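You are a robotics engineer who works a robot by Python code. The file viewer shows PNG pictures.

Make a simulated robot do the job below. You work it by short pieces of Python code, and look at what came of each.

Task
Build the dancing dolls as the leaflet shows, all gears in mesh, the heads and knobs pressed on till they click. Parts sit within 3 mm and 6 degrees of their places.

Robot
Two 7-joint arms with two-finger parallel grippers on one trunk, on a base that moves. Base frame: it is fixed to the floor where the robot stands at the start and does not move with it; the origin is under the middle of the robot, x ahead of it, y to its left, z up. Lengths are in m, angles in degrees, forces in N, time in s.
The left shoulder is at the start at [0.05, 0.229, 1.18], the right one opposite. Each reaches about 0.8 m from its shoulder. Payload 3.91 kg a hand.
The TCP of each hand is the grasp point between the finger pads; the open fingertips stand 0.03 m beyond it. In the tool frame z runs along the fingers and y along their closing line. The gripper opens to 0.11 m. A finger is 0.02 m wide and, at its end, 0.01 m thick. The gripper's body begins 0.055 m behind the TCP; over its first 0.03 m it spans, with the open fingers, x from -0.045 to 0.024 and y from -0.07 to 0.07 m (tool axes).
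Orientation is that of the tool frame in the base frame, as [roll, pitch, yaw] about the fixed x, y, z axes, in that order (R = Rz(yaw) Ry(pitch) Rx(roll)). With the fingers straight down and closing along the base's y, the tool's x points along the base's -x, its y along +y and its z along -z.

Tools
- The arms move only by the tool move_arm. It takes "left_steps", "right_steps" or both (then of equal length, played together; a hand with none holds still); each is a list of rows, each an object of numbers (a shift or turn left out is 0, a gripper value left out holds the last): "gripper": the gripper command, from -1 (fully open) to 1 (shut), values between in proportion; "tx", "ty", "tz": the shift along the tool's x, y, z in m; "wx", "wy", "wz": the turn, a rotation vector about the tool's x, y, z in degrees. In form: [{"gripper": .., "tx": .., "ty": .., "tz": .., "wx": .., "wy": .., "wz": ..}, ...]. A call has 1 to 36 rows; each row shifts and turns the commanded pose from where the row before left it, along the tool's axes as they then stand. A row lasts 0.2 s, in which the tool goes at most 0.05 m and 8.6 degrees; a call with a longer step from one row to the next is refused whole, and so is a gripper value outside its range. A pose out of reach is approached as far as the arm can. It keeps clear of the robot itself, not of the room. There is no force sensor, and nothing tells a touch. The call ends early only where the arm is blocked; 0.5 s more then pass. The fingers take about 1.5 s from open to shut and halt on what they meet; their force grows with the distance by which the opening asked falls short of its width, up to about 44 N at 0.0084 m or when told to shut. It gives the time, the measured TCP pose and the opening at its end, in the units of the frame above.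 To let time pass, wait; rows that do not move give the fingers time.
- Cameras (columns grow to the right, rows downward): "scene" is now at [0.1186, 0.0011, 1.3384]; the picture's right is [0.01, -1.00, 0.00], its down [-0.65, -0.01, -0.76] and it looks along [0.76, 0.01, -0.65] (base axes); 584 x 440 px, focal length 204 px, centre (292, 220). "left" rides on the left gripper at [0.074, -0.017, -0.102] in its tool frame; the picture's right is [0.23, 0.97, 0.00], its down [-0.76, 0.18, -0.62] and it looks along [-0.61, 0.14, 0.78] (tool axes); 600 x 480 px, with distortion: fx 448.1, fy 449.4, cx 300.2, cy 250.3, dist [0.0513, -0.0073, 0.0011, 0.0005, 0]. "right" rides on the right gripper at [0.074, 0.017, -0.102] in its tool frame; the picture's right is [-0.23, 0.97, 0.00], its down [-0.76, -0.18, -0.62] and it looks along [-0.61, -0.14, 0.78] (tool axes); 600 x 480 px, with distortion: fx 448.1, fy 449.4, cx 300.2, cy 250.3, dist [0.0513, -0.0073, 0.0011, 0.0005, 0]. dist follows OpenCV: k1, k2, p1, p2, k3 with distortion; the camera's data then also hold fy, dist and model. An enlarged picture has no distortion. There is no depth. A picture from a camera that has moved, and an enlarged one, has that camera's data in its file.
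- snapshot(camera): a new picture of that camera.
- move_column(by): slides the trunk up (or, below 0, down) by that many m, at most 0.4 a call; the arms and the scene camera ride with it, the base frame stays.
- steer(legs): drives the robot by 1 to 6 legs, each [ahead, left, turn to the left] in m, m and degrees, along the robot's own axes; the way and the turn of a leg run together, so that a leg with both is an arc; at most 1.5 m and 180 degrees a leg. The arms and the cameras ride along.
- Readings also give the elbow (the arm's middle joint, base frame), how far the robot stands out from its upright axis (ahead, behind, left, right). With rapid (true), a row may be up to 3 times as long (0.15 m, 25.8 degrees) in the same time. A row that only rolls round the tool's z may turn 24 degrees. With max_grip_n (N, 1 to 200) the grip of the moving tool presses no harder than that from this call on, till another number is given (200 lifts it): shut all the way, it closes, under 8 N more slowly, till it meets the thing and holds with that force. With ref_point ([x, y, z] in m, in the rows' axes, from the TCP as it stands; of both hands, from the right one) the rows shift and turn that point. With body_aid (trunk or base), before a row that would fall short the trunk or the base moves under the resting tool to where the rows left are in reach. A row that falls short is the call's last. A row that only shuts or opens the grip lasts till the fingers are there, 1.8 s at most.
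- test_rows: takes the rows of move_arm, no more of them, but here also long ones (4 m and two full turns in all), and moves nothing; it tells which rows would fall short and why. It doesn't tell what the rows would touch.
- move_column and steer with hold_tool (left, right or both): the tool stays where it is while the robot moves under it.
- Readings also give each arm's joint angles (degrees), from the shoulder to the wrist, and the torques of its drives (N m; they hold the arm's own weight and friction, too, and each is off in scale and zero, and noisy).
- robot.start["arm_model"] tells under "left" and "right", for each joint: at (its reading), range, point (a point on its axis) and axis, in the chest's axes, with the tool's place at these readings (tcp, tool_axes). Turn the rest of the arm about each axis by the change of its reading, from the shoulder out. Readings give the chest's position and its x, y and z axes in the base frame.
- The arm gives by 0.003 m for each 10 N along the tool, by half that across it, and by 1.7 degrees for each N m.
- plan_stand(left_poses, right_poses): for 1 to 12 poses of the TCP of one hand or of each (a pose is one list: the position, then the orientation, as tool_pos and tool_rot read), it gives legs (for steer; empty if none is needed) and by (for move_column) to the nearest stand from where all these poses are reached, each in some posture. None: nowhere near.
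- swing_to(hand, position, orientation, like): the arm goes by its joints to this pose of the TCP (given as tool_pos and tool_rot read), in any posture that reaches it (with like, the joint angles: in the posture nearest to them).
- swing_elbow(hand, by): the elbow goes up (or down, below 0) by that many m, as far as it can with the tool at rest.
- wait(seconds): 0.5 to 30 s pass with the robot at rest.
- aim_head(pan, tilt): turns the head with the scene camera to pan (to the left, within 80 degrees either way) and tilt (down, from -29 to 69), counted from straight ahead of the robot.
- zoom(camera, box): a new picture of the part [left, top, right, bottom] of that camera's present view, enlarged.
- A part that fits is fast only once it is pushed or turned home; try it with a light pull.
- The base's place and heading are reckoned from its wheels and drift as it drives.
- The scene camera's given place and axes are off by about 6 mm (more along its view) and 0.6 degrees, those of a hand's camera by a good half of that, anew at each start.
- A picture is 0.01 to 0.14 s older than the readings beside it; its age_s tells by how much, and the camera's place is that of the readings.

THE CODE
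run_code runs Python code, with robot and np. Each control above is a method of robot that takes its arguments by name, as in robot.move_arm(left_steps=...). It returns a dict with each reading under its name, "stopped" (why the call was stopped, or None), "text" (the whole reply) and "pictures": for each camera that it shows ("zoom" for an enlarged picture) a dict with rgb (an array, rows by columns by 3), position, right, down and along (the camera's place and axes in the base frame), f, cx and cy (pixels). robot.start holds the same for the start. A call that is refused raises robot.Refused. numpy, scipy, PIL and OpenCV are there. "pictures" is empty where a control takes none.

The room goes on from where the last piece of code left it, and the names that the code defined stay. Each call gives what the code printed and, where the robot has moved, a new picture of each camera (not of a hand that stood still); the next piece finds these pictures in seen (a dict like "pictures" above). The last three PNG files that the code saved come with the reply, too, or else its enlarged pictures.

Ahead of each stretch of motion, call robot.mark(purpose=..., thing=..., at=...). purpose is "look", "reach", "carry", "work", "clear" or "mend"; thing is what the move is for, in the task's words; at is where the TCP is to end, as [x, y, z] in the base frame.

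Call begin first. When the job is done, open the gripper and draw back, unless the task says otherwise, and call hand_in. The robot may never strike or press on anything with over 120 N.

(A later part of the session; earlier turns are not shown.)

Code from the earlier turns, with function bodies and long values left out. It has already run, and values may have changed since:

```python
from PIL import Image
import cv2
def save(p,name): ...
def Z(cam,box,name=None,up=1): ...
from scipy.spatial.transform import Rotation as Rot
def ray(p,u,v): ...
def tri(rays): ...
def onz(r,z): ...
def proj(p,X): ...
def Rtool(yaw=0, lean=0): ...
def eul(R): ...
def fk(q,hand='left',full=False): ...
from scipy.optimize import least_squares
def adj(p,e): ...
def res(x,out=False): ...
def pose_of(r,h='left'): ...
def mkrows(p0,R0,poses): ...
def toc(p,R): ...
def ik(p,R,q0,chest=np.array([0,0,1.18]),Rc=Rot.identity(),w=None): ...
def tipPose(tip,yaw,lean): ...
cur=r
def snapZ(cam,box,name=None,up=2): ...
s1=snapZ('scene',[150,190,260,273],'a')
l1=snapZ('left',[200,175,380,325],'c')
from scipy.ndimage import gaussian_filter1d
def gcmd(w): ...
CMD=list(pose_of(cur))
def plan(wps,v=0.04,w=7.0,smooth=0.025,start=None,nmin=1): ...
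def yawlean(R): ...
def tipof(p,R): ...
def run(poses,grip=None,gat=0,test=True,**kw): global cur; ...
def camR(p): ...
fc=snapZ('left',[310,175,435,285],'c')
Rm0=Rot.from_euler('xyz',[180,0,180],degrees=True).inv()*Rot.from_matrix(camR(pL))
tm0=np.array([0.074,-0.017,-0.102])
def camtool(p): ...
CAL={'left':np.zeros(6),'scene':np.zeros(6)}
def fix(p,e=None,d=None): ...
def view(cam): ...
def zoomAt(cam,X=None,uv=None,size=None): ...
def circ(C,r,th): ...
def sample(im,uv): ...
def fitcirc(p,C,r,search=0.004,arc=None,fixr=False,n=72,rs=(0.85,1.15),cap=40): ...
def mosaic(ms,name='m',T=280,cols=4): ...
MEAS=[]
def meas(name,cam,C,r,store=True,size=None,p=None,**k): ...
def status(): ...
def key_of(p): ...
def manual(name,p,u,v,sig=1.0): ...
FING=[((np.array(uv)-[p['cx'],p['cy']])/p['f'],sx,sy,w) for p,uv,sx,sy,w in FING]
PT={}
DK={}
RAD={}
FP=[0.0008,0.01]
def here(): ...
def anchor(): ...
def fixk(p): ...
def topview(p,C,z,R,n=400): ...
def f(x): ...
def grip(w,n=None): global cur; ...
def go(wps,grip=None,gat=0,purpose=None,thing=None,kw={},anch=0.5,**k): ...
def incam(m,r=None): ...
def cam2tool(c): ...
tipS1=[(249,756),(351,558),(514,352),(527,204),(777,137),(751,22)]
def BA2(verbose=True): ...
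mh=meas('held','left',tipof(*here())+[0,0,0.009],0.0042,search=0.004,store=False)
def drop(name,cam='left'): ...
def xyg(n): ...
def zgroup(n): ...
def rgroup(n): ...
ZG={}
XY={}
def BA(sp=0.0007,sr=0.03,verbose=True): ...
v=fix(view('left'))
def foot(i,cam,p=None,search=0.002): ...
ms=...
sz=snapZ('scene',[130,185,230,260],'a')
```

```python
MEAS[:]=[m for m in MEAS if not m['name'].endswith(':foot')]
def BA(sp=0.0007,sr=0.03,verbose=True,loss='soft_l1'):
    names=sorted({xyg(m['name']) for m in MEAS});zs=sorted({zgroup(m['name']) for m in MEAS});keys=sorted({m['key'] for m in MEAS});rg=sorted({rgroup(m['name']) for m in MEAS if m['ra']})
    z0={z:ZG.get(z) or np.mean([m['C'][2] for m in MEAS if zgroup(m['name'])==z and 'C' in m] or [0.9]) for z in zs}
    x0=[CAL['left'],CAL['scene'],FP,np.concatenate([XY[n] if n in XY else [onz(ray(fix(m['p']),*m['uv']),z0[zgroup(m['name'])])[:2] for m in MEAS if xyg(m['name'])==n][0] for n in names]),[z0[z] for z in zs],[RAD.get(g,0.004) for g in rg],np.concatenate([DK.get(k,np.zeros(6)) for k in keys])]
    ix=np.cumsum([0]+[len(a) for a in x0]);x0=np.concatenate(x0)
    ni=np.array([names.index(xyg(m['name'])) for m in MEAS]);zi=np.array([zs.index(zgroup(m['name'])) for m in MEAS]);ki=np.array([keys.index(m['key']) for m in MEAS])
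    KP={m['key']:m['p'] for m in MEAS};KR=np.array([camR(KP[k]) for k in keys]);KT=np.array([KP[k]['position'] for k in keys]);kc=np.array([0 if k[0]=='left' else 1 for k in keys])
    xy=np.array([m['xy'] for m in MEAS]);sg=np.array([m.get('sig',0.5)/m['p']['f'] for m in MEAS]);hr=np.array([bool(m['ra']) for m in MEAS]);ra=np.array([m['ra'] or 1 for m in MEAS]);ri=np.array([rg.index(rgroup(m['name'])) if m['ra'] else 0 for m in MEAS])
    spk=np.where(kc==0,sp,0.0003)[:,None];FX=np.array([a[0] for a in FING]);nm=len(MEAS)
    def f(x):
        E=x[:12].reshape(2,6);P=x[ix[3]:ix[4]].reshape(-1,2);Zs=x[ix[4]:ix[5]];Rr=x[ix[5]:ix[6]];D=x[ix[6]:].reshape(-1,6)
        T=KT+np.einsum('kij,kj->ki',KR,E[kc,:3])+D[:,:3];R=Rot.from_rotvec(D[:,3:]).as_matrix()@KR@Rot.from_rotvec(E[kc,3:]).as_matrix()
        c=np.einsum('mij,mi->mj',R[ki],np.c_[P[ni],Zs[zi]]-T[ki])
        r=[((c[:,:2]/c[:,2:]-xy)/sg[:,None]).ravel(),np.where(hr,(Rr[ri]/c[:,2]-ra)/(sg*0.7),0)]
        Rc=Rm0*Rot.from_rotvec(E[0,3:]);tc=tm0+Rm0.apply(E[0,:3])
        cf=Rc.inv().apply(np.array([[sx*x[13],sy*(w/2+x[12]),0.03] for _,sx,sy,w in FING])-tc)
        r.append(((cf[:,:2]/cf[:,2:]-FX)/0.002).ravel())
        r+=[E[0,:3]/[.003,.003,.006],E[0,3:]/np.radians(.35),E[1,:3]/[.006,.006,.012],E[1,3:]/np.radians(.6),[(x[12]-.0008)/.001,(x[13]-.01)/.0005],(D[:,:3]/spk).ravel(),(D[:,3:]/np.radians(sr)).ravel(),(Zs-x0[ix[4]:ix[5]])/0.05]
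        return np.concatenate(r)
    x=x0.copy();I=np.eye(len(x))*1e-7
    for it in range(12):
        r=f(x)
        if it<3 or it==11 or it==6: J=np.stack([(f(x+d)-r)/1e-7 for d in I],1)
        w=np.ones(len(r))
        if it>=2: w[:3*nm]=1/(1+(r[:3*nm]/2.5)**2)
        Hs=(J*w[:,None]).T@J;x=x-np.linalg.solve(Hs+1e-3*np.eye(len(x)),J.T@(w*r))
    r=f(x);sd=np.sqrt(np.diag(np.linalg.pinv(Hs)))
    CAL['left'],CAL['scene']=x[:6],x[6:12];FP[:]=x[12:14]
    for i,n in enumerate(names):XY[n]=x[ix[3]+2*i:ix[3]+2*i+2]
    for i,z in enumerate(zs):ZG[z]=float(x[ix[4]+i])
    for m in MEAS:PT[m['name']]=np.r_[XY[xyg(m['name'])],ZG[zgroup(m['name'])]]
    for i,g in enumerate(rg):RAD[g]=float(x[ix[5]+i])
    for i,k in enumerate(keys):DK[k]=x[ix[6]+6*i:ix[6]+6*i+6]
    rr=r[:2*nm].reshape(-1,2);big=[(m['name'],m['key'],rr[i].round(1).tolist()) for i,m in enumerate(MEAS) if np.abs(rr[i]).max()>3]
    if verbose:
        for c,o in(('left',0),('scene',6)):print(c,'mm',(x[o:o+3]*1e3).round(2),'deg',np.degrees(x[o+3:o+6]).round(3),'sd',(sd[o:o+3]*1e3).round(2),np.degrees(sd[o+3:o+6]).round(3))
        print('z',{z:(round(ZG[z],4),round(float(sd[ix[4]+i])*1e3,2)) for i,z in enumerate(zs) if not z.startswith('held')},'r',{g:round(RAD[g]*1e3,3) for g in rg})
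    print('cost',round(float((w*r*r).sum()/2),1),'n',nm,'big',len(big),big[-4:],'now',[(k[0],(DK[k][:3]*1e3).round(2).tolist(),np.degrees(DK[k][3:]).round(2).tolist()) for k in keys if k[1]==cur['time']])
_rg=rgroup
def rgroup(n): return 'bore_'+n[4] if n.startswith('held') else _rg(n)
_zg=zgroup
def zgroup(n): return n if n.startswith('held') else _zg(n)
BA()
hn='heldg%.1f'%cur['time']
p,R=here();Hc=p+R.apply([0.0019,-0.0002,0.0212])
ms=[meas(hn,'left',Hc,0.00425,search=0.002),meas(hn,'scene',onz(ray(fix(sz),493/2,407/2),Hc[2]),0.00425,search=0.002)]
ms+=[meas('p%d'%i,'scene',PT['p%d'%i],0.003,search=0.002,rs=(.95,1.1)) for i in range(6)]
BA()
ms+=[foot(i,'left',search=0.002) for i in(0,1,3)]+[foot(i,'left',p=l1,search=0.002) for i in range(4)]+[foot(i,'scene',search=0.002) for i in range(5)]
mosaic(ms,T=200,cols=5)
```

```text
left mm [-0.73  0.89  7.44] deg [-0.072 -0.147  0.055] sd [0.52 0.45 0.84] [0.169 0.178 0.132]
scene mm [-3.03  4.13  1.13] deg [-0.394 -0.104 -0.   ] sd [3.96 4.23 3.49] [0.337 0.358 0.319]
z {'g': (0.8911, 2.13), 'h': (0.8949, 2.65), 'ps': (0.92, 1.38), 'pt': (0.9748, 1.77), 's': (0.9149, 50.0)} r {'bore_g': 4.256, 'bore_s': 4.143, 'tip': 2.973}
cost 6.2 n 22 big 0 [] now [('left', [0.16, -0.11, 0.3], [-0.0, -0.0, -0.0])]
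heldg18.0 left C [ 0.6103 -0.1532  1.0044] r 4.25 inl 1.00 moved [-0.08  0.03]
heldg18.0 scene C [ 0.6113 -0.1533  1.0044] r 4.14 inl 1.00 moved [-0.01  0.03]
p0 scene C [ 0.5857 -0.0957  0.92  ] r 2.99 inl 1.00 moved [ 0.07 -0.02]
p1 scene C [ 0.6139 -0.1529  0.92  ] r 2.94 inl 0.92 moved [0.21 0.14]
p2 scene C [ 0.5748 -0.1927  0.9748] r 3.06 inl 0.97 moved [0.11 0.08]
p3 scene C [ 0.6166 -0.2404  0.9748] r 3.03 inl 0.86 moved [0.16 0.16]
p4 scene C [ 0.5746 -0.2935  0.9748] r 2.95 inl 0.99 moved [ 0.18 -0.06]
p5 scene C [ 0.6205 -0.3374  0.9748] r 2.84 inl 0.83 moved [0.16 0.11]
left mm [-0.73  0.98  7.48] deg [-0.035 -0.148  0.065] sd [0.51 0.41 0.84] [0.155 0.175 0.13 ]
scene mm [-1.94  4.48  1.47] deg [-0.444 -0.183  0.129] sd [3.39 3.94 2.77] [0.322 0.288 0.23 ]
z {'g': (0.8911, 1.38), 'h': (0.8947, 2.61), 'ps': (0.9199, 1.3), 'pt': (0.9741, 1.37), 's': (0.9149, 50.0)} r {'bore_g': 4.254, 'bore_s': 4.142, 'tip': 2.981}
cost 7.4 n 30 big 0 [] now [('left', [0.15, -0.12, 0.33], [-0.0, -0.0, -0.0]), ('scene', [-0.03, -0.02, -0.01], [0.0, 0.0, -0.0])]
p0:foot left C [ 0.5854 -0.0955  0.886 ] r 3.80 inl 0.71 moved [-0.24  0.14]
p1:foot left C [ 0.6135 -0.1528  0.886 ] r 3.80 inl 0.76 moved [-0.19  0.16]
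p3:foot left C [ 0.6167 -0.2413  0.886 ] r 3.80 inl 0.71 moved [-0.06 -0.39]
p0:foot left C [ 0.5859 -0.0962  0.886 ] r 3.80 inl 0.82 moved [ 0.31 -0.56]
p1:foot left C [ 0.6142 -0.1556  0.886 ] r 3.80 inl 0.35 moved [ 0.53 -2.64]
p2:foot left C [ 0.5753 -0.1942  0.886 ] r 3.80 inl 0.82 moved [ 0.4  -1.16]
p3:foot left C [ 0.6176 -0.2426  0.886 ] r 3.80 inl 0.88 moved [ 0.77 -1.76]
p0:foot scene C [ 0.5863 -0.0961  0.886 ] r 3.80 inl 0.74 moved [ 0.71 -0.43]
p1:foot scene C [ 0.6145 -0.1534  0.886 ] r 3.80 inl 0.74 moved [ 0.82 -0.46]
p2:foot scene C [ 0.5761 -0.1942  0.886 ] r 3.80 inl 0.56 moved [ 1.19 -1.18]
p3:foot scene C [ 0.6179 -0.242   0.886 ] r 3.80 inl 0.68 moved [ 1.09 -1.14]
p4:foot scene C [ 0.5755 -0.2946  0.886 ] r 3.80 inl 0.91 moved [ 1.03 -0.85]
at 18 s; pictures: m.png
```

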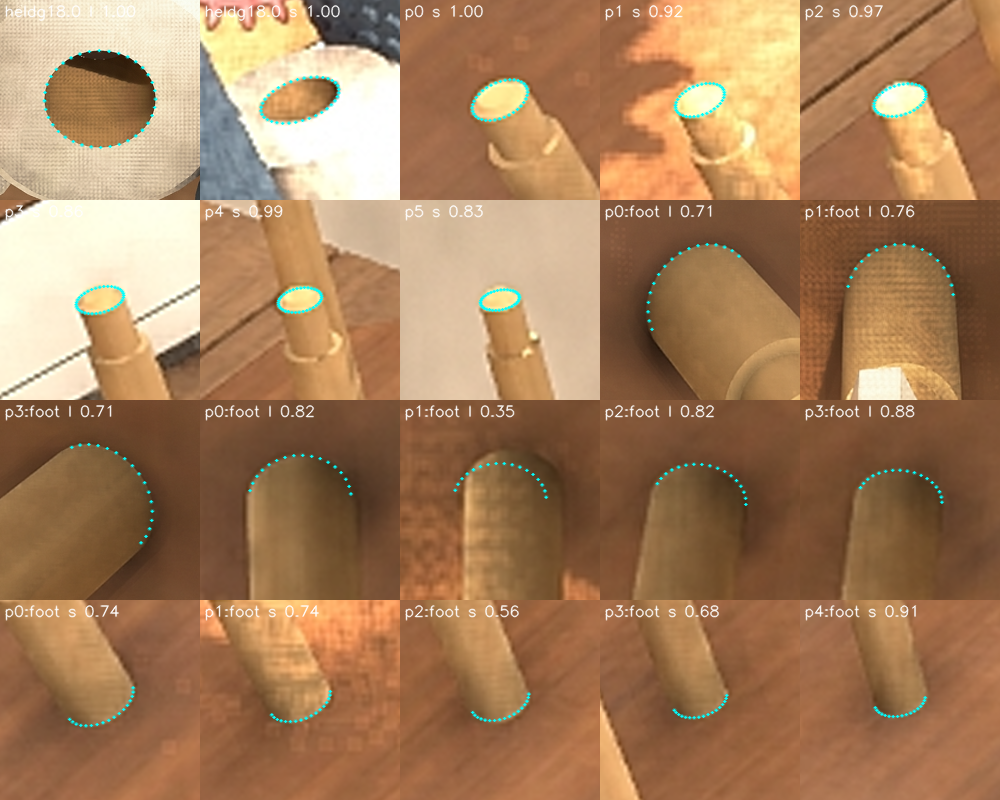

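```python
def foot(i,cam,p=None,search=0.0012):
    m=meas('p%d:foot'%i,cam,np.r_[XY['p%d'%i],ZG.get('board',0.8868)],0.004,fixr=True,arc=(-85,85),search=search,p=p);m['ra']=None;m['sig']=1.2
    if m['inl']<0.5: MEAS[:]=[x for x in MEAS if x is not m]
    return m
ms=[foot(i,'left') for i in(0,1,3)]+[foot(i,'left',p=l1) for i in range(4)]+[foot(i,'scene') for i in range(5)]
BA();print({k:XY[k] for k in XY if k[0]=='p'})
def truetool():
    v=view('left');d=DK.get(('left',cur['time']),np.zeros(6));q=dict(v);q['position']=np.array(v['position'])+d[:3];R=Rot.from_rotvec(d[3:]).as_matrix()@camR(v);q['right'],q['down'],q['along']=R.T
    return camtool(q)
p,R=truetool();HELD=R.inv().apply(PT[hn]-p);print('held in tool',HELD)
def partPose(top,yaw,lean):
    R=Rtool(yaw,lean);return np.array(top)-R.apply(HELD),R
def go(wps,grip=None,gat=0,purpose=None,thing=None,kw={},anch=0.5,anchR=0.3,**k):
    p,R=truetool();CMD[0]=CMD[0]+anch*(p-CMD[0]);CMD[1]=Rot.from_rotvec(anchR*(R*CMD[1].inv()).as_rotvec())*CMD[1]
    if purpose: robot.mark(purpose=purpose,thing=thing,at=[float(x) for x in wps[-1][0]])
    return run(plan(wps,**k),grip,gat,**kw)
go([partPose(np.r_[XY['p1'],0.9495],0,0)],anch=0.8,v=0.025)
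```

```text
p0:foot left C [ 0.5854 -0.0956  0.8868] r 4.00 inl 0.85 moved [-0.21  0.07]
p1:foot left C [ 0.6135 -0.1528  0.8868] r 4.00 inl 0.85 moved [-0.19  0.11]
p3:foot left C [ 0.6167 -0.2412  0.8868] r 4.00 inl 0.85 moved [-0.09 -0.28]
p0:foot left C [ 0.5858 -0.0959  0.8868] r 4.00 inl 0.79 moved [ 0.22 -0.24]
p1:foot left C [ 0.614  -0.1534  0.8868] r 4.00 inl 0.71 moved [ 0.34 -0.41]
p2:foot left C [ 0.5752 -0.1938  0.8868] r 4.00 inl 0.94 moved [ 0.25 -0.78]
p3:foot left C [ 0.6173 -0.2422  0.8868] r 4.00 inl 0.91 moved [ 0.48 -1.3 ]
p0:foot scene C [ 0.5859 -0.0958  0.8868] r 4.00 inl 0.71 moved [ 0.28 -0.12]
p1:foot scene C [ 0.6139 -0.153   0.8868] r 4.00 inl 0.76 moved [ 0.27 -0.08]
p2:foot scene C [ 0.5753 -0.1934  0.8868] r 4.00 inl 0.68 moved [ 0.4  -0.42]
p3:foot scene C [ 0.6187 -0.2435  0.8868] r 4.00 inl 0.38 moved [ 1.87 -2.59]
p4:foot scene C [ 0.575  -0.2943  0.8868] r 4.00 inl 0.94 moved [ 0.53 -0.5 ]
left mm [-1.11  0.76  7.42] deg [-0.123 -0.019  0.098] sd [0.29 0.25 0.81] [0.072 0.1   0.102]
scene mm [-1.31  5.31  1.59] deg [-0.426 -0.257  0.266] sd [2.33 2.57 2.23] [0.202 0.194 0.152]
z {'board': (0.8872, 1.33), 'g': (0.8907, 1.27), 'h': (0.8962, 2.14), 'ps': (0.92, 1.2), 'pt': (0.9739, 1.06), 's': (0.9149, 50.0)} r {'bore_g': 4.267, 'bore_s': 4.141, 'tip': 2.986}
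cost 8.4 n 41 big 0 [] now [('left', [0.3, -0.14, 0.6], [0.0, -0.01, -0.0]), ('scene', [-0.03, -0.01, -0.0], [0.0, 0.0, -0.0])]
{'p0': array([ 0.5859, -0.0954]), 'p1': array([ 0.614 , -0.1527]), 'p2': array([ 0.5753, -0.193 ]), 'p3': array([ 0.6172, -0.241 ]), 'p4': array([ 0.5747, -0.2938]), 'p5': array([ 0.6206, -0.338 ])}
held in tool [ 0.0017 -0.0002  0.0217]
t 19.2 stop None tip(cam) [ 0.6179 -0.1497  0.9411] yaw,lean,roll [ 0.01 -0.14  0.13] cam-cmd mm [ 2.29  2.83 -0.17] [0.13 0.14 0.01] w 0.0208
   q [82.5, 55.5, -82.7, 91.0, -94.1, 91.1, -79.0] elbow z 1.1572 head [0.1754 0.0679 1.3384] tq [9.56, 0.76, 7.39, 0.68, 0.06, 0.07, -0.16]
at 19 s; pictures: scene, left, 166_zoom.png, 167_zoom.png, 168_zoom.png
```

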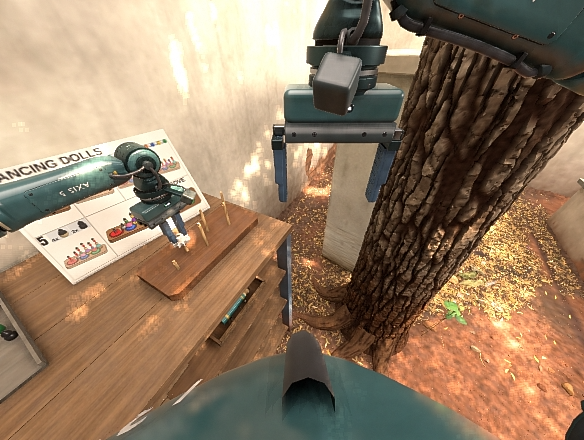

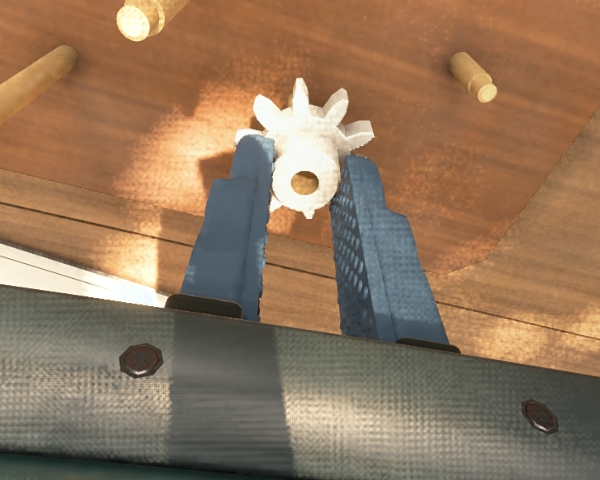

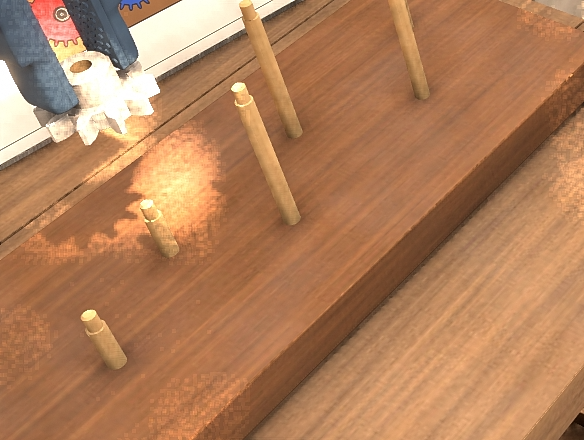

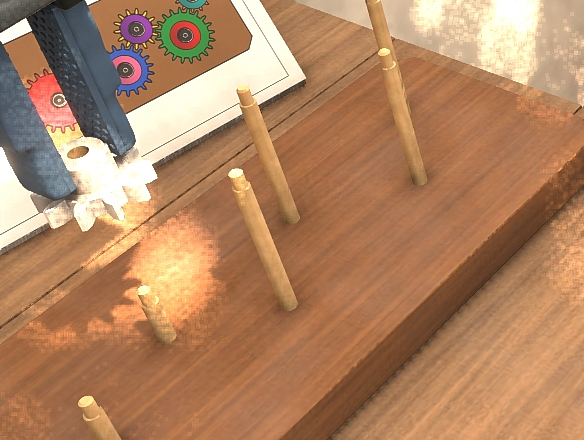

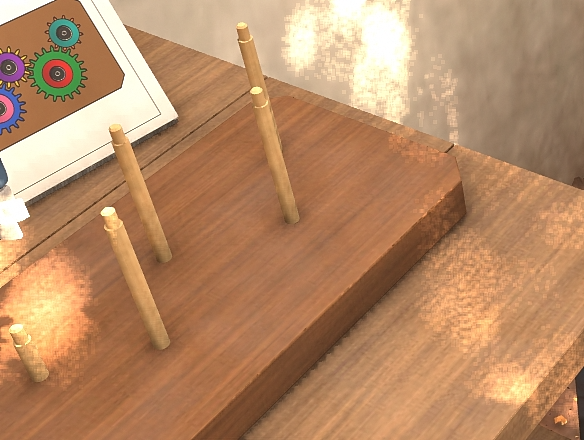

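```python
def visible(cam,X,margin=12):
    v=view(cam);uv=proj(fix(v),X)[0];H,W=v['rgb'].shape[:2]
    if not(margin<uv[0]<W-margin and margin<uv[1]<H-margin): return False
    return cam!='left' or uv[1]<285+uv[0]*0.152-margin
def tipm(i,cam,search=0.002,mininl=0.7):
    n='p%d'%i
    if not visible(cam,PT[n]): return None
    m=meas(n,cam,PT[n],0.003,search=search,rs=(.96,1.04))
    if m['inl']<mininl or abs(m['r']-0.003)>0.00025: MEAS[:]=[x for x in MEAS if x is not m];m['name']+=' X'
    return m
def heldm(kind,r,cams=('left','scene'),search=0.002):
    hn='held%s%.1f'%(kind,cur['time']);p,R=truetool();Hc=p+R.apply(HELD);out=[]
    for c in cams:
        m=meas(hn,c,Hc,r,search=search,rs=(.96,1.04));out.append(m)
        if m['inl']<0.7: MEAS[:]=[x for x in MEAS if x is not m];m['name']+=' X'
    return hn,out
ms=[tipm(i,'left',0.003) for i in(0,2)]+[foot(3,'left',search=0.002)]+[tipm(i,'scene') for i in(0,2,3)]
hn,o=heldm('g',0.00425);ms+=o;BA(verbose=False);mosaic([m for m in ms if m],T=200)
p,R=truetool();print('top',PT[hn],'in tool',R.inv().apply(PT[hn]-p),'offset from peg mm',(PT[hn][:2]-XY['p1'])*1e3)
```

```text
p0 left C [ 0.5872 -0.0951  0.92  ] r 2.99 inl 0.99 moved [1.36 0.29]
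p2 left C [ 0.5764 -0.1929  0.9739] r 2.99 inl 1.00 moved [1.1  0.15]
p3:foot left C [ 0.6184 -0.2408  0.8872] r 4.00 inl 0.76 moved [1.14 0.2 ]
p0 scene C [ 0.5858 -0.0955  0.92  ] r 2.98 inl 1.00 moved [-0.02 -0.09]
p2 scene C [ 0.5753 -0.1931  0.9739] r 3.04 inl 0.99 moved [ 0.01 -0.08]
p3 scene C [ 0.6136 -0.2385  0.9739] r 2.96 inl 0.39 moved [-3.63  2.5 ]
heldg19.2 left C [ 0.6162 -0.1499  0.9493] r 4.26 inl 1.00 moved [-0. -0.]
heldg19.2 scene C [ 0.6148 -0.1499  0.9493] r 4.15 inl 1.00 moved [-1.41 -0.01]
cost 11.3 n 48 big 0 [] now [('left', [-0.77, -0.13, -0.1], [-0.01, 0.0, 0.02]), ('scene', [-0.0, 0.02, -0.01], [0.0, 0.0, -0.0])]
top [ 0.6155 -0.15    0.9491] in tool [ 0.0016 -0.0001  0.0218] offset from peg mm [1.0576 2.7202]
at 19 s; pictures: m.png
```

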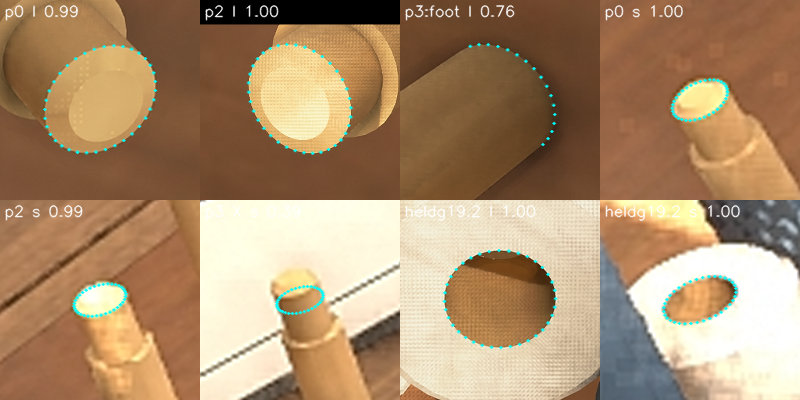

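```python
LOG=[]
def nudge(d,rot=(0,0,0),n=None,grip=None,about=None,**kw):
    """relative move in base axes (mm, degrees)"""
    d=np.array(d)/1000;n=n or int(np.clip(np.ceil(np.linalg.norm(d)/0.008),2,12));p0,R0=CMD;poses=[]
    about=HELD if about is None else about
    wt=np.array([min(1,(i+1)/1.5,(n-i)/1.5) for i in range(n)]);fr=np.cumsum(wt)/wt.sum()
    for f in fr:
        R=Rot.from_rotvec(np.array(rot)*f,degrees=True)*R0;poses.append((p0+R0.apply(about)+d*f-R.apply(about),R))
    q0=np.array(cur['left_joint angles']);run(poses,grip,**kw);print('   dq',(np.array(cur['left_joint angles'])-q0).round(1))
def where(i,kind='g',r=0.00425,tips=(0,2),feet=(),stips=(0,2),cams=('left','scene'),extra=()):
    ms=[tipm(j,'left',0.003) for j in tips]+[foot(j,'left',search=0.002) for j in feet]+[tipm(j,'scene',0.001) for j in stips]+list(extra)
    hn,o=heldm(kind,r,cams);ms+=o;BA(verbose=False);mosaic([m for m in ms if m],T=160,cols=7)
    p,R=truetool();off=(PT[hn][:2]-XY['p%d'%i])*1e3
    print('top',PT[hn],'in tool',R.inv().apply(PT[hn]-p),'OFFSET mm',off.round(2));return off,PT[hn][2]
nudge([-1.06,-2.72,-3.0])
off,z=where(1,feet=(3,))
```

```text
t 19.9 stop None tip(cam) [ 0.615  -0.1535  0.9384] yaw,lean,roll [ 0.15 -0.15 -0.03] cam-cmd mm [0.49 1.86 0.18] [-0.03  0.15  0.15] w 0.0208
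   q [82.2, 54.7, -82.8, 90.4, -94.4, 90.9, -78.7] elbow z 1.1565 head [0.1753 0.0679 1.3384] tq [9.45, 0.27, 7.26, 0.69, 0.0, 0.06, -0.12]
   dq [-0.3 -0.8 -0.1 -0.6 -0.3 -0.2  0.3]
p0 left C [ 0.5863 -0.0951  0.9201] r 2.99 inl 0.99 moved [-0.04  0.23]
p2 left C [ 0.5757 -0.1927  0.974 ] r 2.99 inl 1.00 moved [0.18 0.27]
p3:foot left C [ 0.6179 -0.2409  0.8873] r 4.00 inl 0.85 moved [0.26 0.1 ]
p0 scene C [ 0.5862 -0.0954  0.9201] r 3.00 inl 1.00 moved [-0.06 -0.06]
p2 scene C [ 0.5756 -0.193   0.974 ] r 3.05 inl 0.96 moved [ 0.02 -0.03]
heldg19.9 left C [ 0.6133 -0.1536  0.9467] r 4.26 inl 1.00 moved [-0.01  0.01]
heldg19.9 scene C [ 0.6132 -0.1538  0.9467] r 4.11 inl 1.00 moved [-0.19 -0.22]
cost 16.2 n 55 big 0 [] now [('left', [-0.09, -0.2, -0.07], [0.03, -0.01, -0.04]), ('scene', [0.0, 0.02, 0.0], [0.0, -0.0, 0.0])]
top [ 0.6134 -0.1538  0.9465] in tool [ 0.0016 -0.0001  0.0218] OFFSET mm [-1.04 -1.19]
at 20 s; pictures: scene, left, m.png
```

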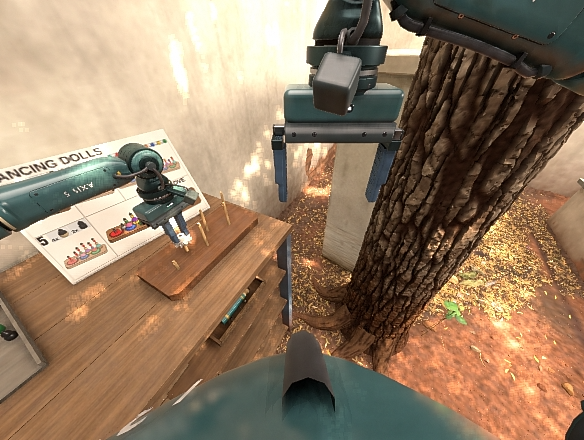

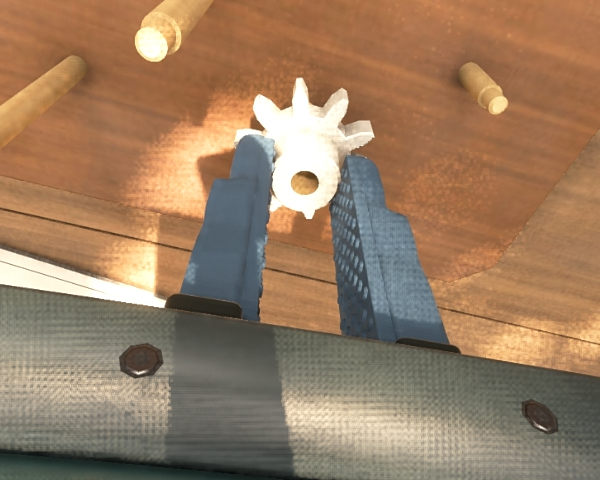

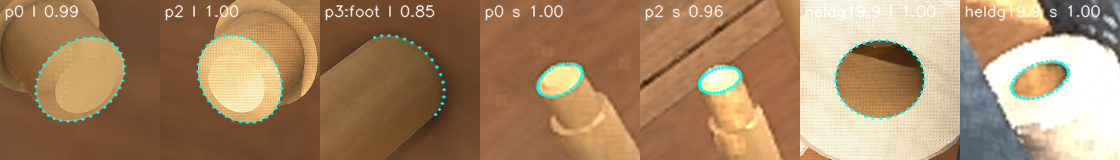

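```python
nudge([0.85,0.95,-12.0],n=3)
off,z=where(1,feet=(3,))
```

```text
t 21.0 stop None tip(cam) [ 0.6168 -0.1537  0.9252] yaw,lean,roll [ 0.02 -0.19  0.07] cam-cmd mm [ 1.4   0.62 -1.05] [0.07 0.19 0.02] w 0.0208
   q [81.0, 54.7, -83.2, 90.1, -95.1, 89.4, -79.0] elbow z 1.1522 head [0.1753 0.068  1.3384] tq [9.48, 0.2, 7.25, -0.12, -0.04, -0.03, -0.15]
   dq [-1.2  0.  -0.4 -0.3 -0.7 -1.5 -0.3]
p0 left C [ 0.5867 -0.0965  0.9201] r 2.97 inl 0.99 moved [ 0.41 -1.22]
p2 left C [ 0.576  -0.1934  0.974 ] r 2.95 inl 0.99 moved [ 0.35 -0.47]
p3:foot left C [ 0.6178 -0.2413  0.8874] r 4.00 inl 0.71 moved [ 0.18 -0.38]
p0 scene C [ 0.5862 -0.0953  0.9201] r 3.01 inl 1.00 moved [-0.04  0.03]
p2 scene C [ 0.5756 -0.1929  0.974 ] r 3.05 inl 0.96 moved [-0.01  0.02]
heldg21.0 left C [ 0.6151 -0.1539  0.9335] r 4.28 inl 1.00 moved [-0.04 -0.  ]
heldg21.0 scene C [ 0.6153 -0.1535  0.9335] r 4.16 inl 1.00 moved [0.25 0.33]
cost 18.7 n 62 big 0 [] now [('left', [-0.5, 0.5, 0.61], [0.0, -0.01, 0.01]), ('scene', [0.0, -0.01, 0.01], [-0.0, -0.0, -0.0])]
top [ 0.6146 -0.1533  0.9341] in tool [ 0.0017 -0.0002  0.0217] OFFSET mm [-0.06 -0.53]
at 21 s; pictures: scene, left, m.png
```

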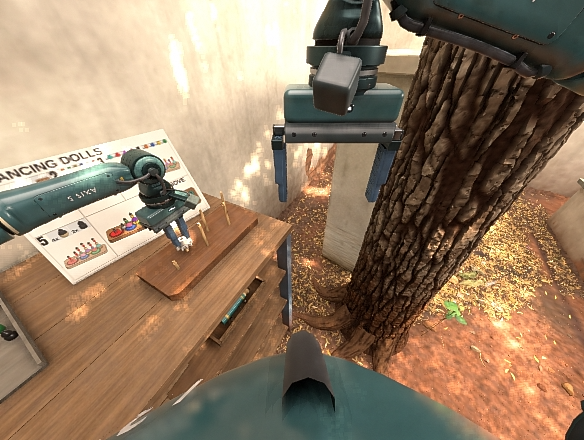

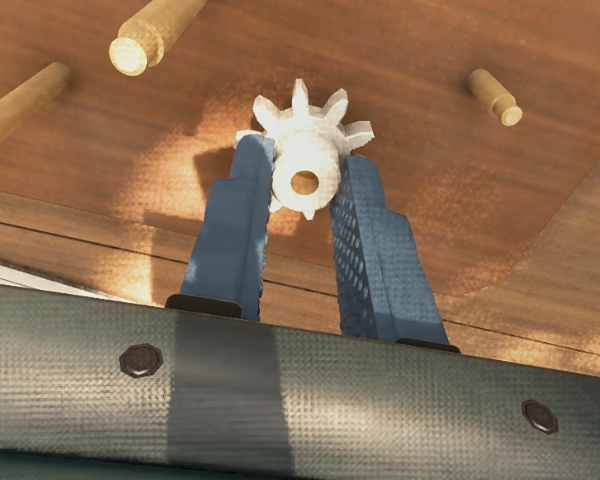

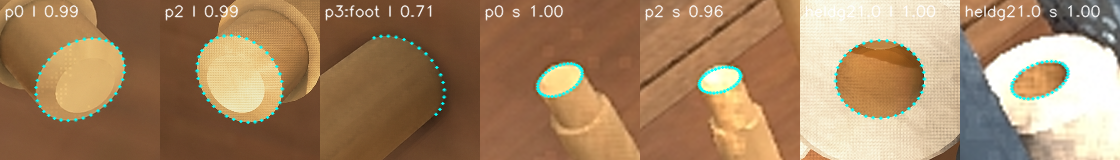

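```python
nudge([0.05,0.4,-22.2],n=5)
p,R=here();print(p+R.apply(HELD))
za=zoomAt('left',p+R.apply(HELD),size=170);zb=zoomAt('scene',p+R.apply(HELD))
def side(*ps,name='a'):
    h=min(p['rgb'].shape[0] for p in ps);Image.fromarray(np.hstack([p['rgb'][:h] for p in ps])).save(name+'.png')
side(za,zb)
```

```text
t 22.3 stop None tip(cam) [ 0.6154 -0.1532  0.9037] yaw,lean,roll [ 0.13 -0.16  0.17] cam-cmd mm [-0.02  0.64 -0.27] [0.17 0.16 0.13] w 0.0208
   q [78.7, 54.3, -84.0, 89.4, -96.4, 86.9, -79.2] elbow z 1.1449 head [0.1753 0.0683 1.3385] tq [9.6, -0.18, 7.48, 0.48, -0.12, -0.48, -0.13]
   dq [-2.3 -0.4 -0.8 -0.7 -1.3 -2.5 -0.2]
[ 0.6137 -0.1534  0.912 ]
at 22 s; pictures: scene, left, a.png
```

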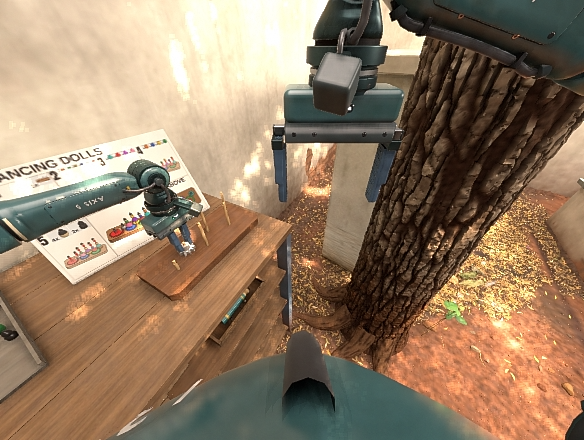

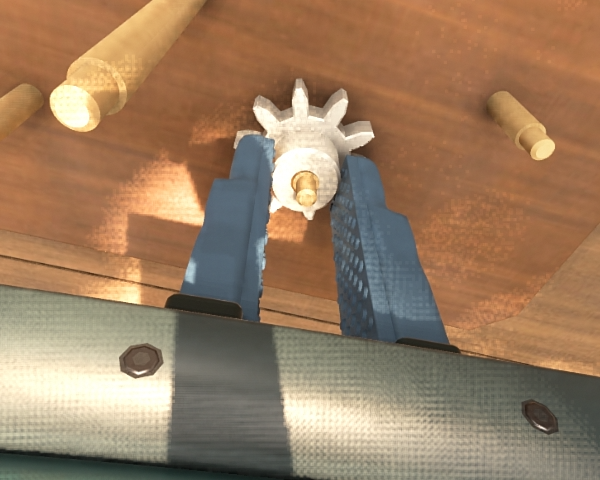

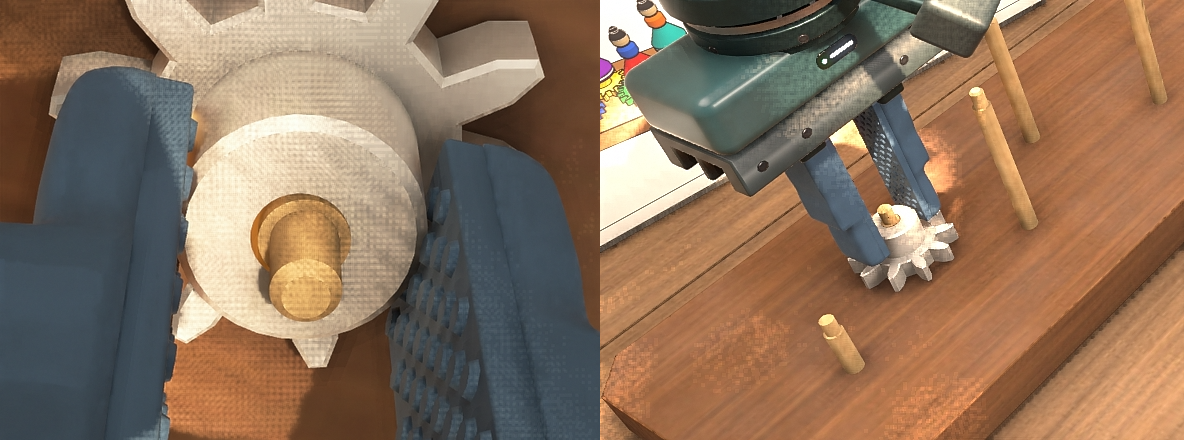

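```python
lz=zoomAt('scene',uv=(180,205));Image.fromarray(lz['rgb']).resize((1168,880),Image.LANCZOS).save('a.png')
src=np.array([(201,222),(244,155),(319,169),(339,97),(425,107),(436,35)],float);dst=np.array([XY['p%d'%i] for i in range(6)])
Hm,_=cv2.findHomography(src,dst);f=lambda u:cv2.perspectiveTransform(np.array([u],float).reshape(-1,1,2),Hm)[:,0]
print((f(src)-dst)*1e3);h=f([(238,204)])[0]-dst[0];print('leaflet crank',h,np.degrees(np.arctan2(h[1],h[0])))
print('pitch distances',np.linalg.norm(np.diff(dst,axis=0),axis=1)*1e3,np.degrees(np.arctan2(*np.diff(dst,axis=0).T[::-1])))
C=PT['g_red'];qc=fixk(fc);hb=onz(ray(qc,900/2,548/2),C[2]-0.014)-C;print(C,hb,np.degrees(np.arctan2(hb[1],hb[0])))
o,d=ray(qc,962/2,752/2);B_=C+hb;t=((B_-o)[:2]@d[:2])/(d[:2]@d[:2]);print('handle top',o+t*d)
Image.fromarray(topview(fc,C,C[2]-0.014,0.052,600)).save('b.png')
L=np.linalg.inv(Hm);g=np.linspace(0.07,-0.07,400);gy=np.linspace(-0.04,-0.38,971);X=np.stack(np.meshgrid(0.598+g,gy,indexing='ij'),-1).reshape(-1,2)
uv=cv2.perspectiveTransform(X.reshape(-1,1,2),L)[:,0]/2
Image.fromarray(sample(s1['rgb'].astype(np.float32),uv).reshape(400,971,3).astype(np.uint8)).save('c.png')
```

```text
[[ 0.2464  0.0304]
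 [ 0.1612  0.0238]
 [-0.1358 -0.0479]
 [-0.72   -0.0623]
 [-0.0045  0.0271]
 [ 0.4527  0.0289]]
leaflet crank [-0.0022 -0.0306] -94.14341232801044
pitch distances [63.9447 55.9738 63.9214 67.894  63.9102] [ -63.8633 -133.9301  -48.7975 -128.9381  -43.8847]
[0.7914 0.4245 0.8907] [-0.01    0.0297 -0.014 ] 108.59224324100464
handle top [0.7814 0.4541 0.9077]
at 22 s; pictures: a.png, b.png, c.png
```

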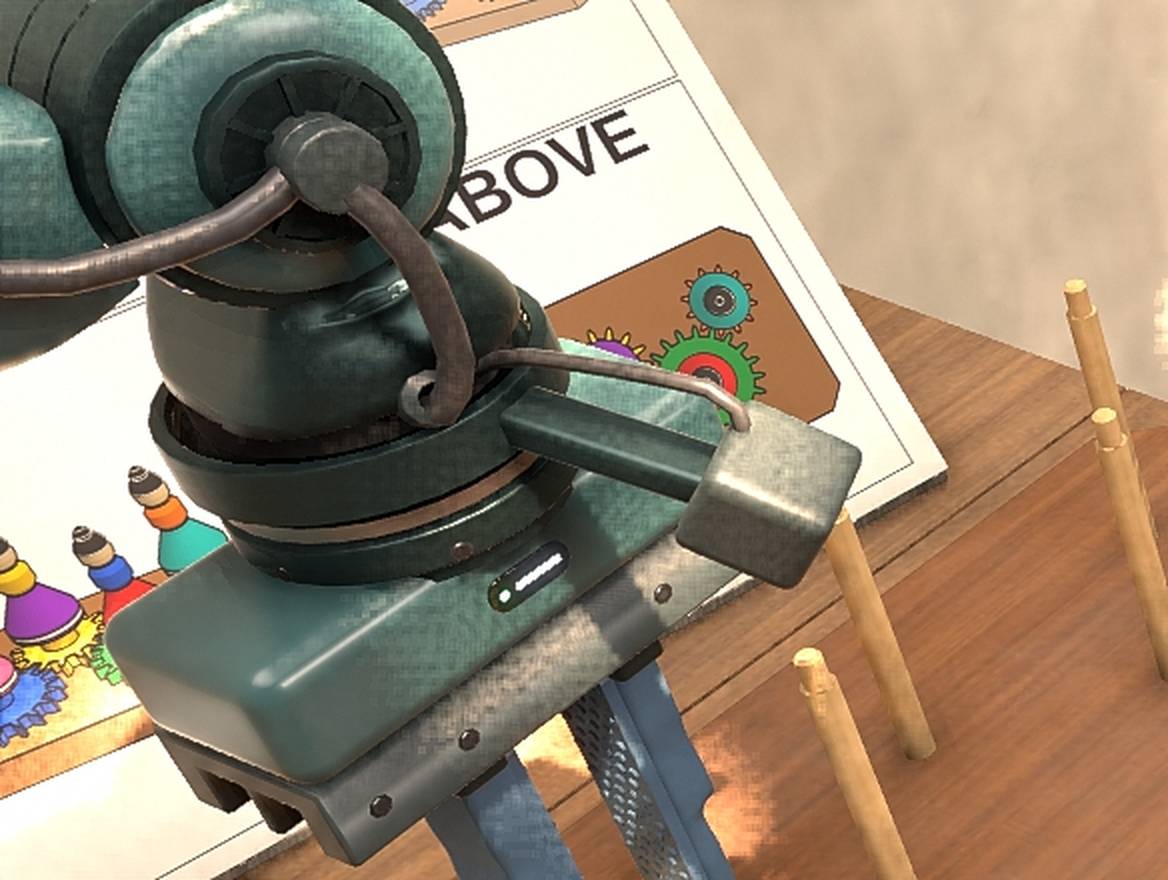

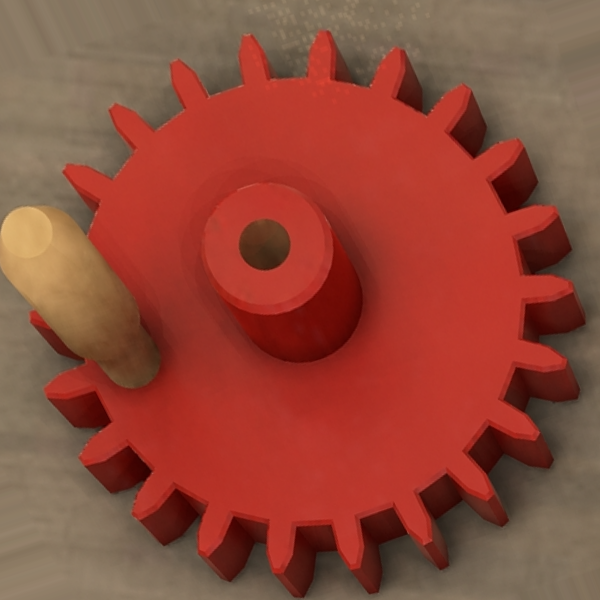

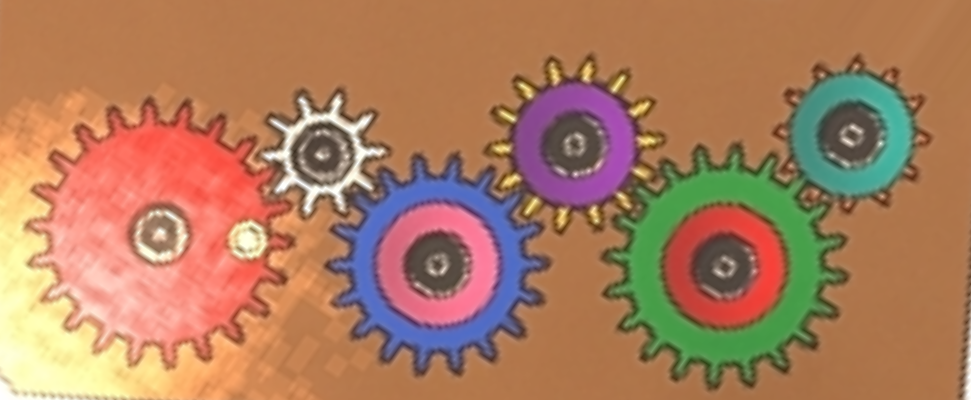

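```python
NT=dict(red=22,white=10,blue=18,yellow=14,green=20,orange=12)
robot.mark(purpose='clear',thing='white gear',at=[0.615,-0.153,0.98])
grip(0.034)
p=tipof(*CMD)
wps=[tipPose([p[0],p[1],0.955],0,0),tipPose([0.64,0.0,1.0],35,0),tipPose([0.76,0.33,0.99],125,0),tipPose([0.7914,0.4245,0.935],143,0)]
go(wps,purpose='reach',thing='red gear',w=8.2,v=0.045,smooth=0.03)
m=meas('g_red','left',PT['g_red'],0.00425,search=0.004);BA();mosaic([m]);print(PT['g_red'])
```

```text
t 22.9 stop None tip(cam) [ 0.6165 -0.1542  0.9023] yaw,lean,roll [ 0.02 -0.16  0.27] cam-cmd mm [ 1.11 -0.33 -1.75] [0.27 0.16 0.02] w 0.0338
   q [78.7, 54.0, -84.0, 89.2, -96.5, 86.9, -79.2] elbow z 1.1418 head [0.1753 0.068  1.3384] tq [9.96, 1.12, 7.29, 0.91, 0.05, 0.05, -0.13]
t 27.6 stop None tip(cam) [0.794  0.4237 0.9366] yaw,lean,roll [143.19  -0.03   0.22] cam-cmd mm [ 2.68 -0.73  1.62] [-0.2   0.11  0.19] w 0.0338
   q [89.4, 131.1, -93.9, 82.9, -88.9, 85.8, -19.3] elbow z 1.1801 head [0.1754 0.0679 1.3375] tq [-2.15, -0.03, 7.33, -0.08, -0.07, 0.08, -0.11]
g_red left C [0.7912 0.4244 0.8907] r 4.27 inl 1.00 moved [-0.15 -0.14]
left mm [-1.13  0.76  7.25] deg [-0.13  -0.004  0.076] sd [0.25 0.23 0.77] [0.059 0.086 0.094]
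scene mm [-1.32  5.53  1.26] deg [-0.405 -0.27   0.292] sd [1.83 1.95 2.08] [0.158 0.163 0.124]
z {'board': (0.887, 0.86), 'g': (0.8908, 0.77), 'h': (0.8965, 1.79), 'ps': (0.9198, 0.77), 'pt': (0.9738, 0.73), 's': (0.9149, 50.0)} r {'bore_g': 4.271, 'bore_s': 4.144, 'tip': 2.988}
cost 18.7 n 63 big 0 [] now [('left', [0.03, 0.04, -0.01], [0.0, -0.0, -0.0])]
[0.7913 0.4244 0.8908]
at 28 s; pictures: scene, left, m.png
```

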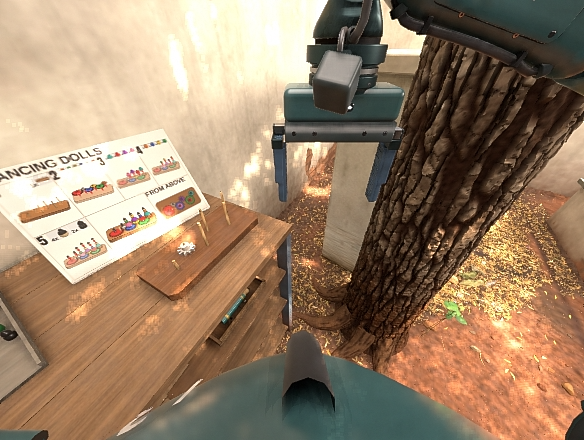

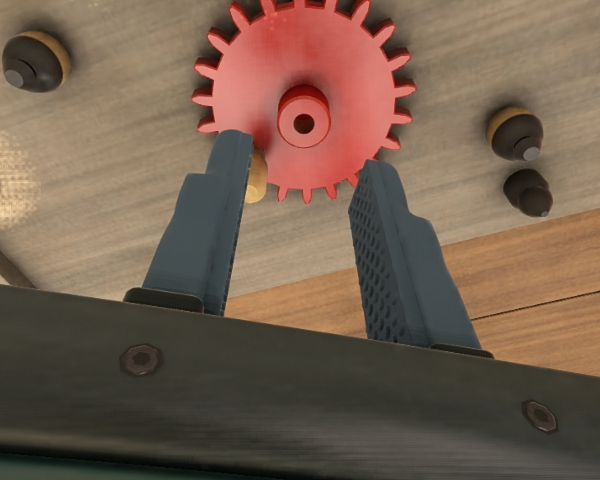

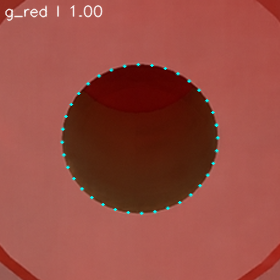

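```python
v=fixk(view('left'))
ms=[meas('h2','left',PT['h2'],0.003,search=0.003,rs=(.85,1.15),cap=15),meas('h4','left',onz(ray(v,532,154),ZG['h']),0.003,search=0.002,rs=(.85,1.15),cap=15)]
kz=zoomAt('left',uv=(522,162),size=150);Image.fromarray(kz['rgb']).resize((900,720),Image.LANCZOS).save('a.png')
def outline(C,N,ph):
    r=N*0.002;P=[];Nn=[]
    for k in range(N):
        a=np.radians(ph+360*k/N);u=np.array([np.cos(a),np.sin(a),0]);t=np.array([-u[1],u[0],0])
        for s in(1,-1):
            for rr,hw,nr in[(-.0035,.00233,0),(-.0022,.00233,0),(-.001,.00233,0),(.0008,.00193,.42),(.0018,.0015,.42),(.0026,.00114,.42)]:
                P.append(C+u*(r+rr)+s*t*hw);Nn.append(s*t+nr*u)
    Nn=np.array(Nn);return np.array(P),Nn/np.linalg.norm(Nn,axis=1)[:,None]
def phase(col,top,cam='left',p=None,show=None):
    N=NT[col];C=np.array(top)-[0,0,0.0144];v=view(cam)
    if p is None:
        q=fixk(v);sz=2.6*(N*.002+.003)*v['f']/((C-q['position'])@q['along']);p=zoomAt(cam,C,size=float(np.clip(sz*1.2,v['rgb'].shape[1]/6,v['rgb'].shape[1])))
    q=fixk(p);im=cv2.GaussianBlur(p['rgb'].astype(np.float32),(0,0),0.7);phs=np.arange(0,360/N,360/N/120);sc=[]
    e=max(0.0004,1.2*((C-q['position'])@q['along'])/q['f'])
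    for ph in phs:
        P,Nn=outline(C,N,ph);G=sample(im,proj(q,P-Nn*e))-sample(im,proj(q,P+Nn*e));m=np.linalg.norm(G,axis=1,keepdims=True)
        G=G/np.maximum(m,1e-6)*np.minimum(m,45);sc.append(np.linalg.norm(G.mean(0))+0.3*np.minimum(m,45).mean())
    sc=gaussian_filter1d(np.array(sc),2,mode='wrap');ph=phs[sc.argmax()];t=p['rgb'].copy()
    for u in proj(q,outline(C,N,ph)[0]): cv2.circle(t,tuple(int(x) for x in np.round((u-.5)*16)),18,(0,255,255),-1,cv2.LINE_AA,4)
    print('phase',col,cam,round(ph,2),'score %.1f / %.1f'%(sc.max(),np.median(sc)));return ph,dict(rgb=t)
phr,o1=phase('red',PT['g_red'])
phw,o2=phase('white',np.r_[XY['p1'],ZG['board']+0.0238],'scene');side(o1,o2,name='b');mosaic(ms,T=160)
def meshphase(colA,iA,phA,colB,iB):
    d=XY['p%d'%iB]-XY['p%d'%iA];th=np.degrees(np.arctan2(d[1],d[0]));uA=(th-phA)*NT[colA]/360
    return (th+180-(0.5-uA)*360/NT[colB])%(360/NT[colB])
print('red must have',meshphase('white',1,phw,'red',0))
go([tipPose([0.7913,0.4244,0.882],143,0)],v=0.02,anch=0.5,purpose='reach',thing='red gear')
```

```text
h2 left C [0.8505 0.5119 0.8965] r 2.98 inl 0.93 moved [0.57 0.5 ]
h4 left C [0.7442 0.3449 0.8965] r 2.98 inl 0.90 moved [0.12 0.17]
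phase red left 11.45 score 39.5 / 11.6
phase white scene 19.2 score 46.1 / 15.3
red must have 4.738470996644068
t 28.8 stop None tip(cam) [0.7897 0.425  0.8823] yaw,lean,roll [143.05  -0.01   0.08] cam-cmd mm [-1.53  0.68  0.32] [-0.07  0.04  0.05] w 0.0338
   q [93.4, 131.1, -103.9, 82.6, -90.7, 78.6, -19.3] elbow z 1.1621 head [0.1752 0.0679 1.3386] tq [-1.79, -0.82, 6.93, -0.13, 0.04, 0.04, -0.15]
at 29 s; pictures: scene, left, a.png, b.png, m.png
```

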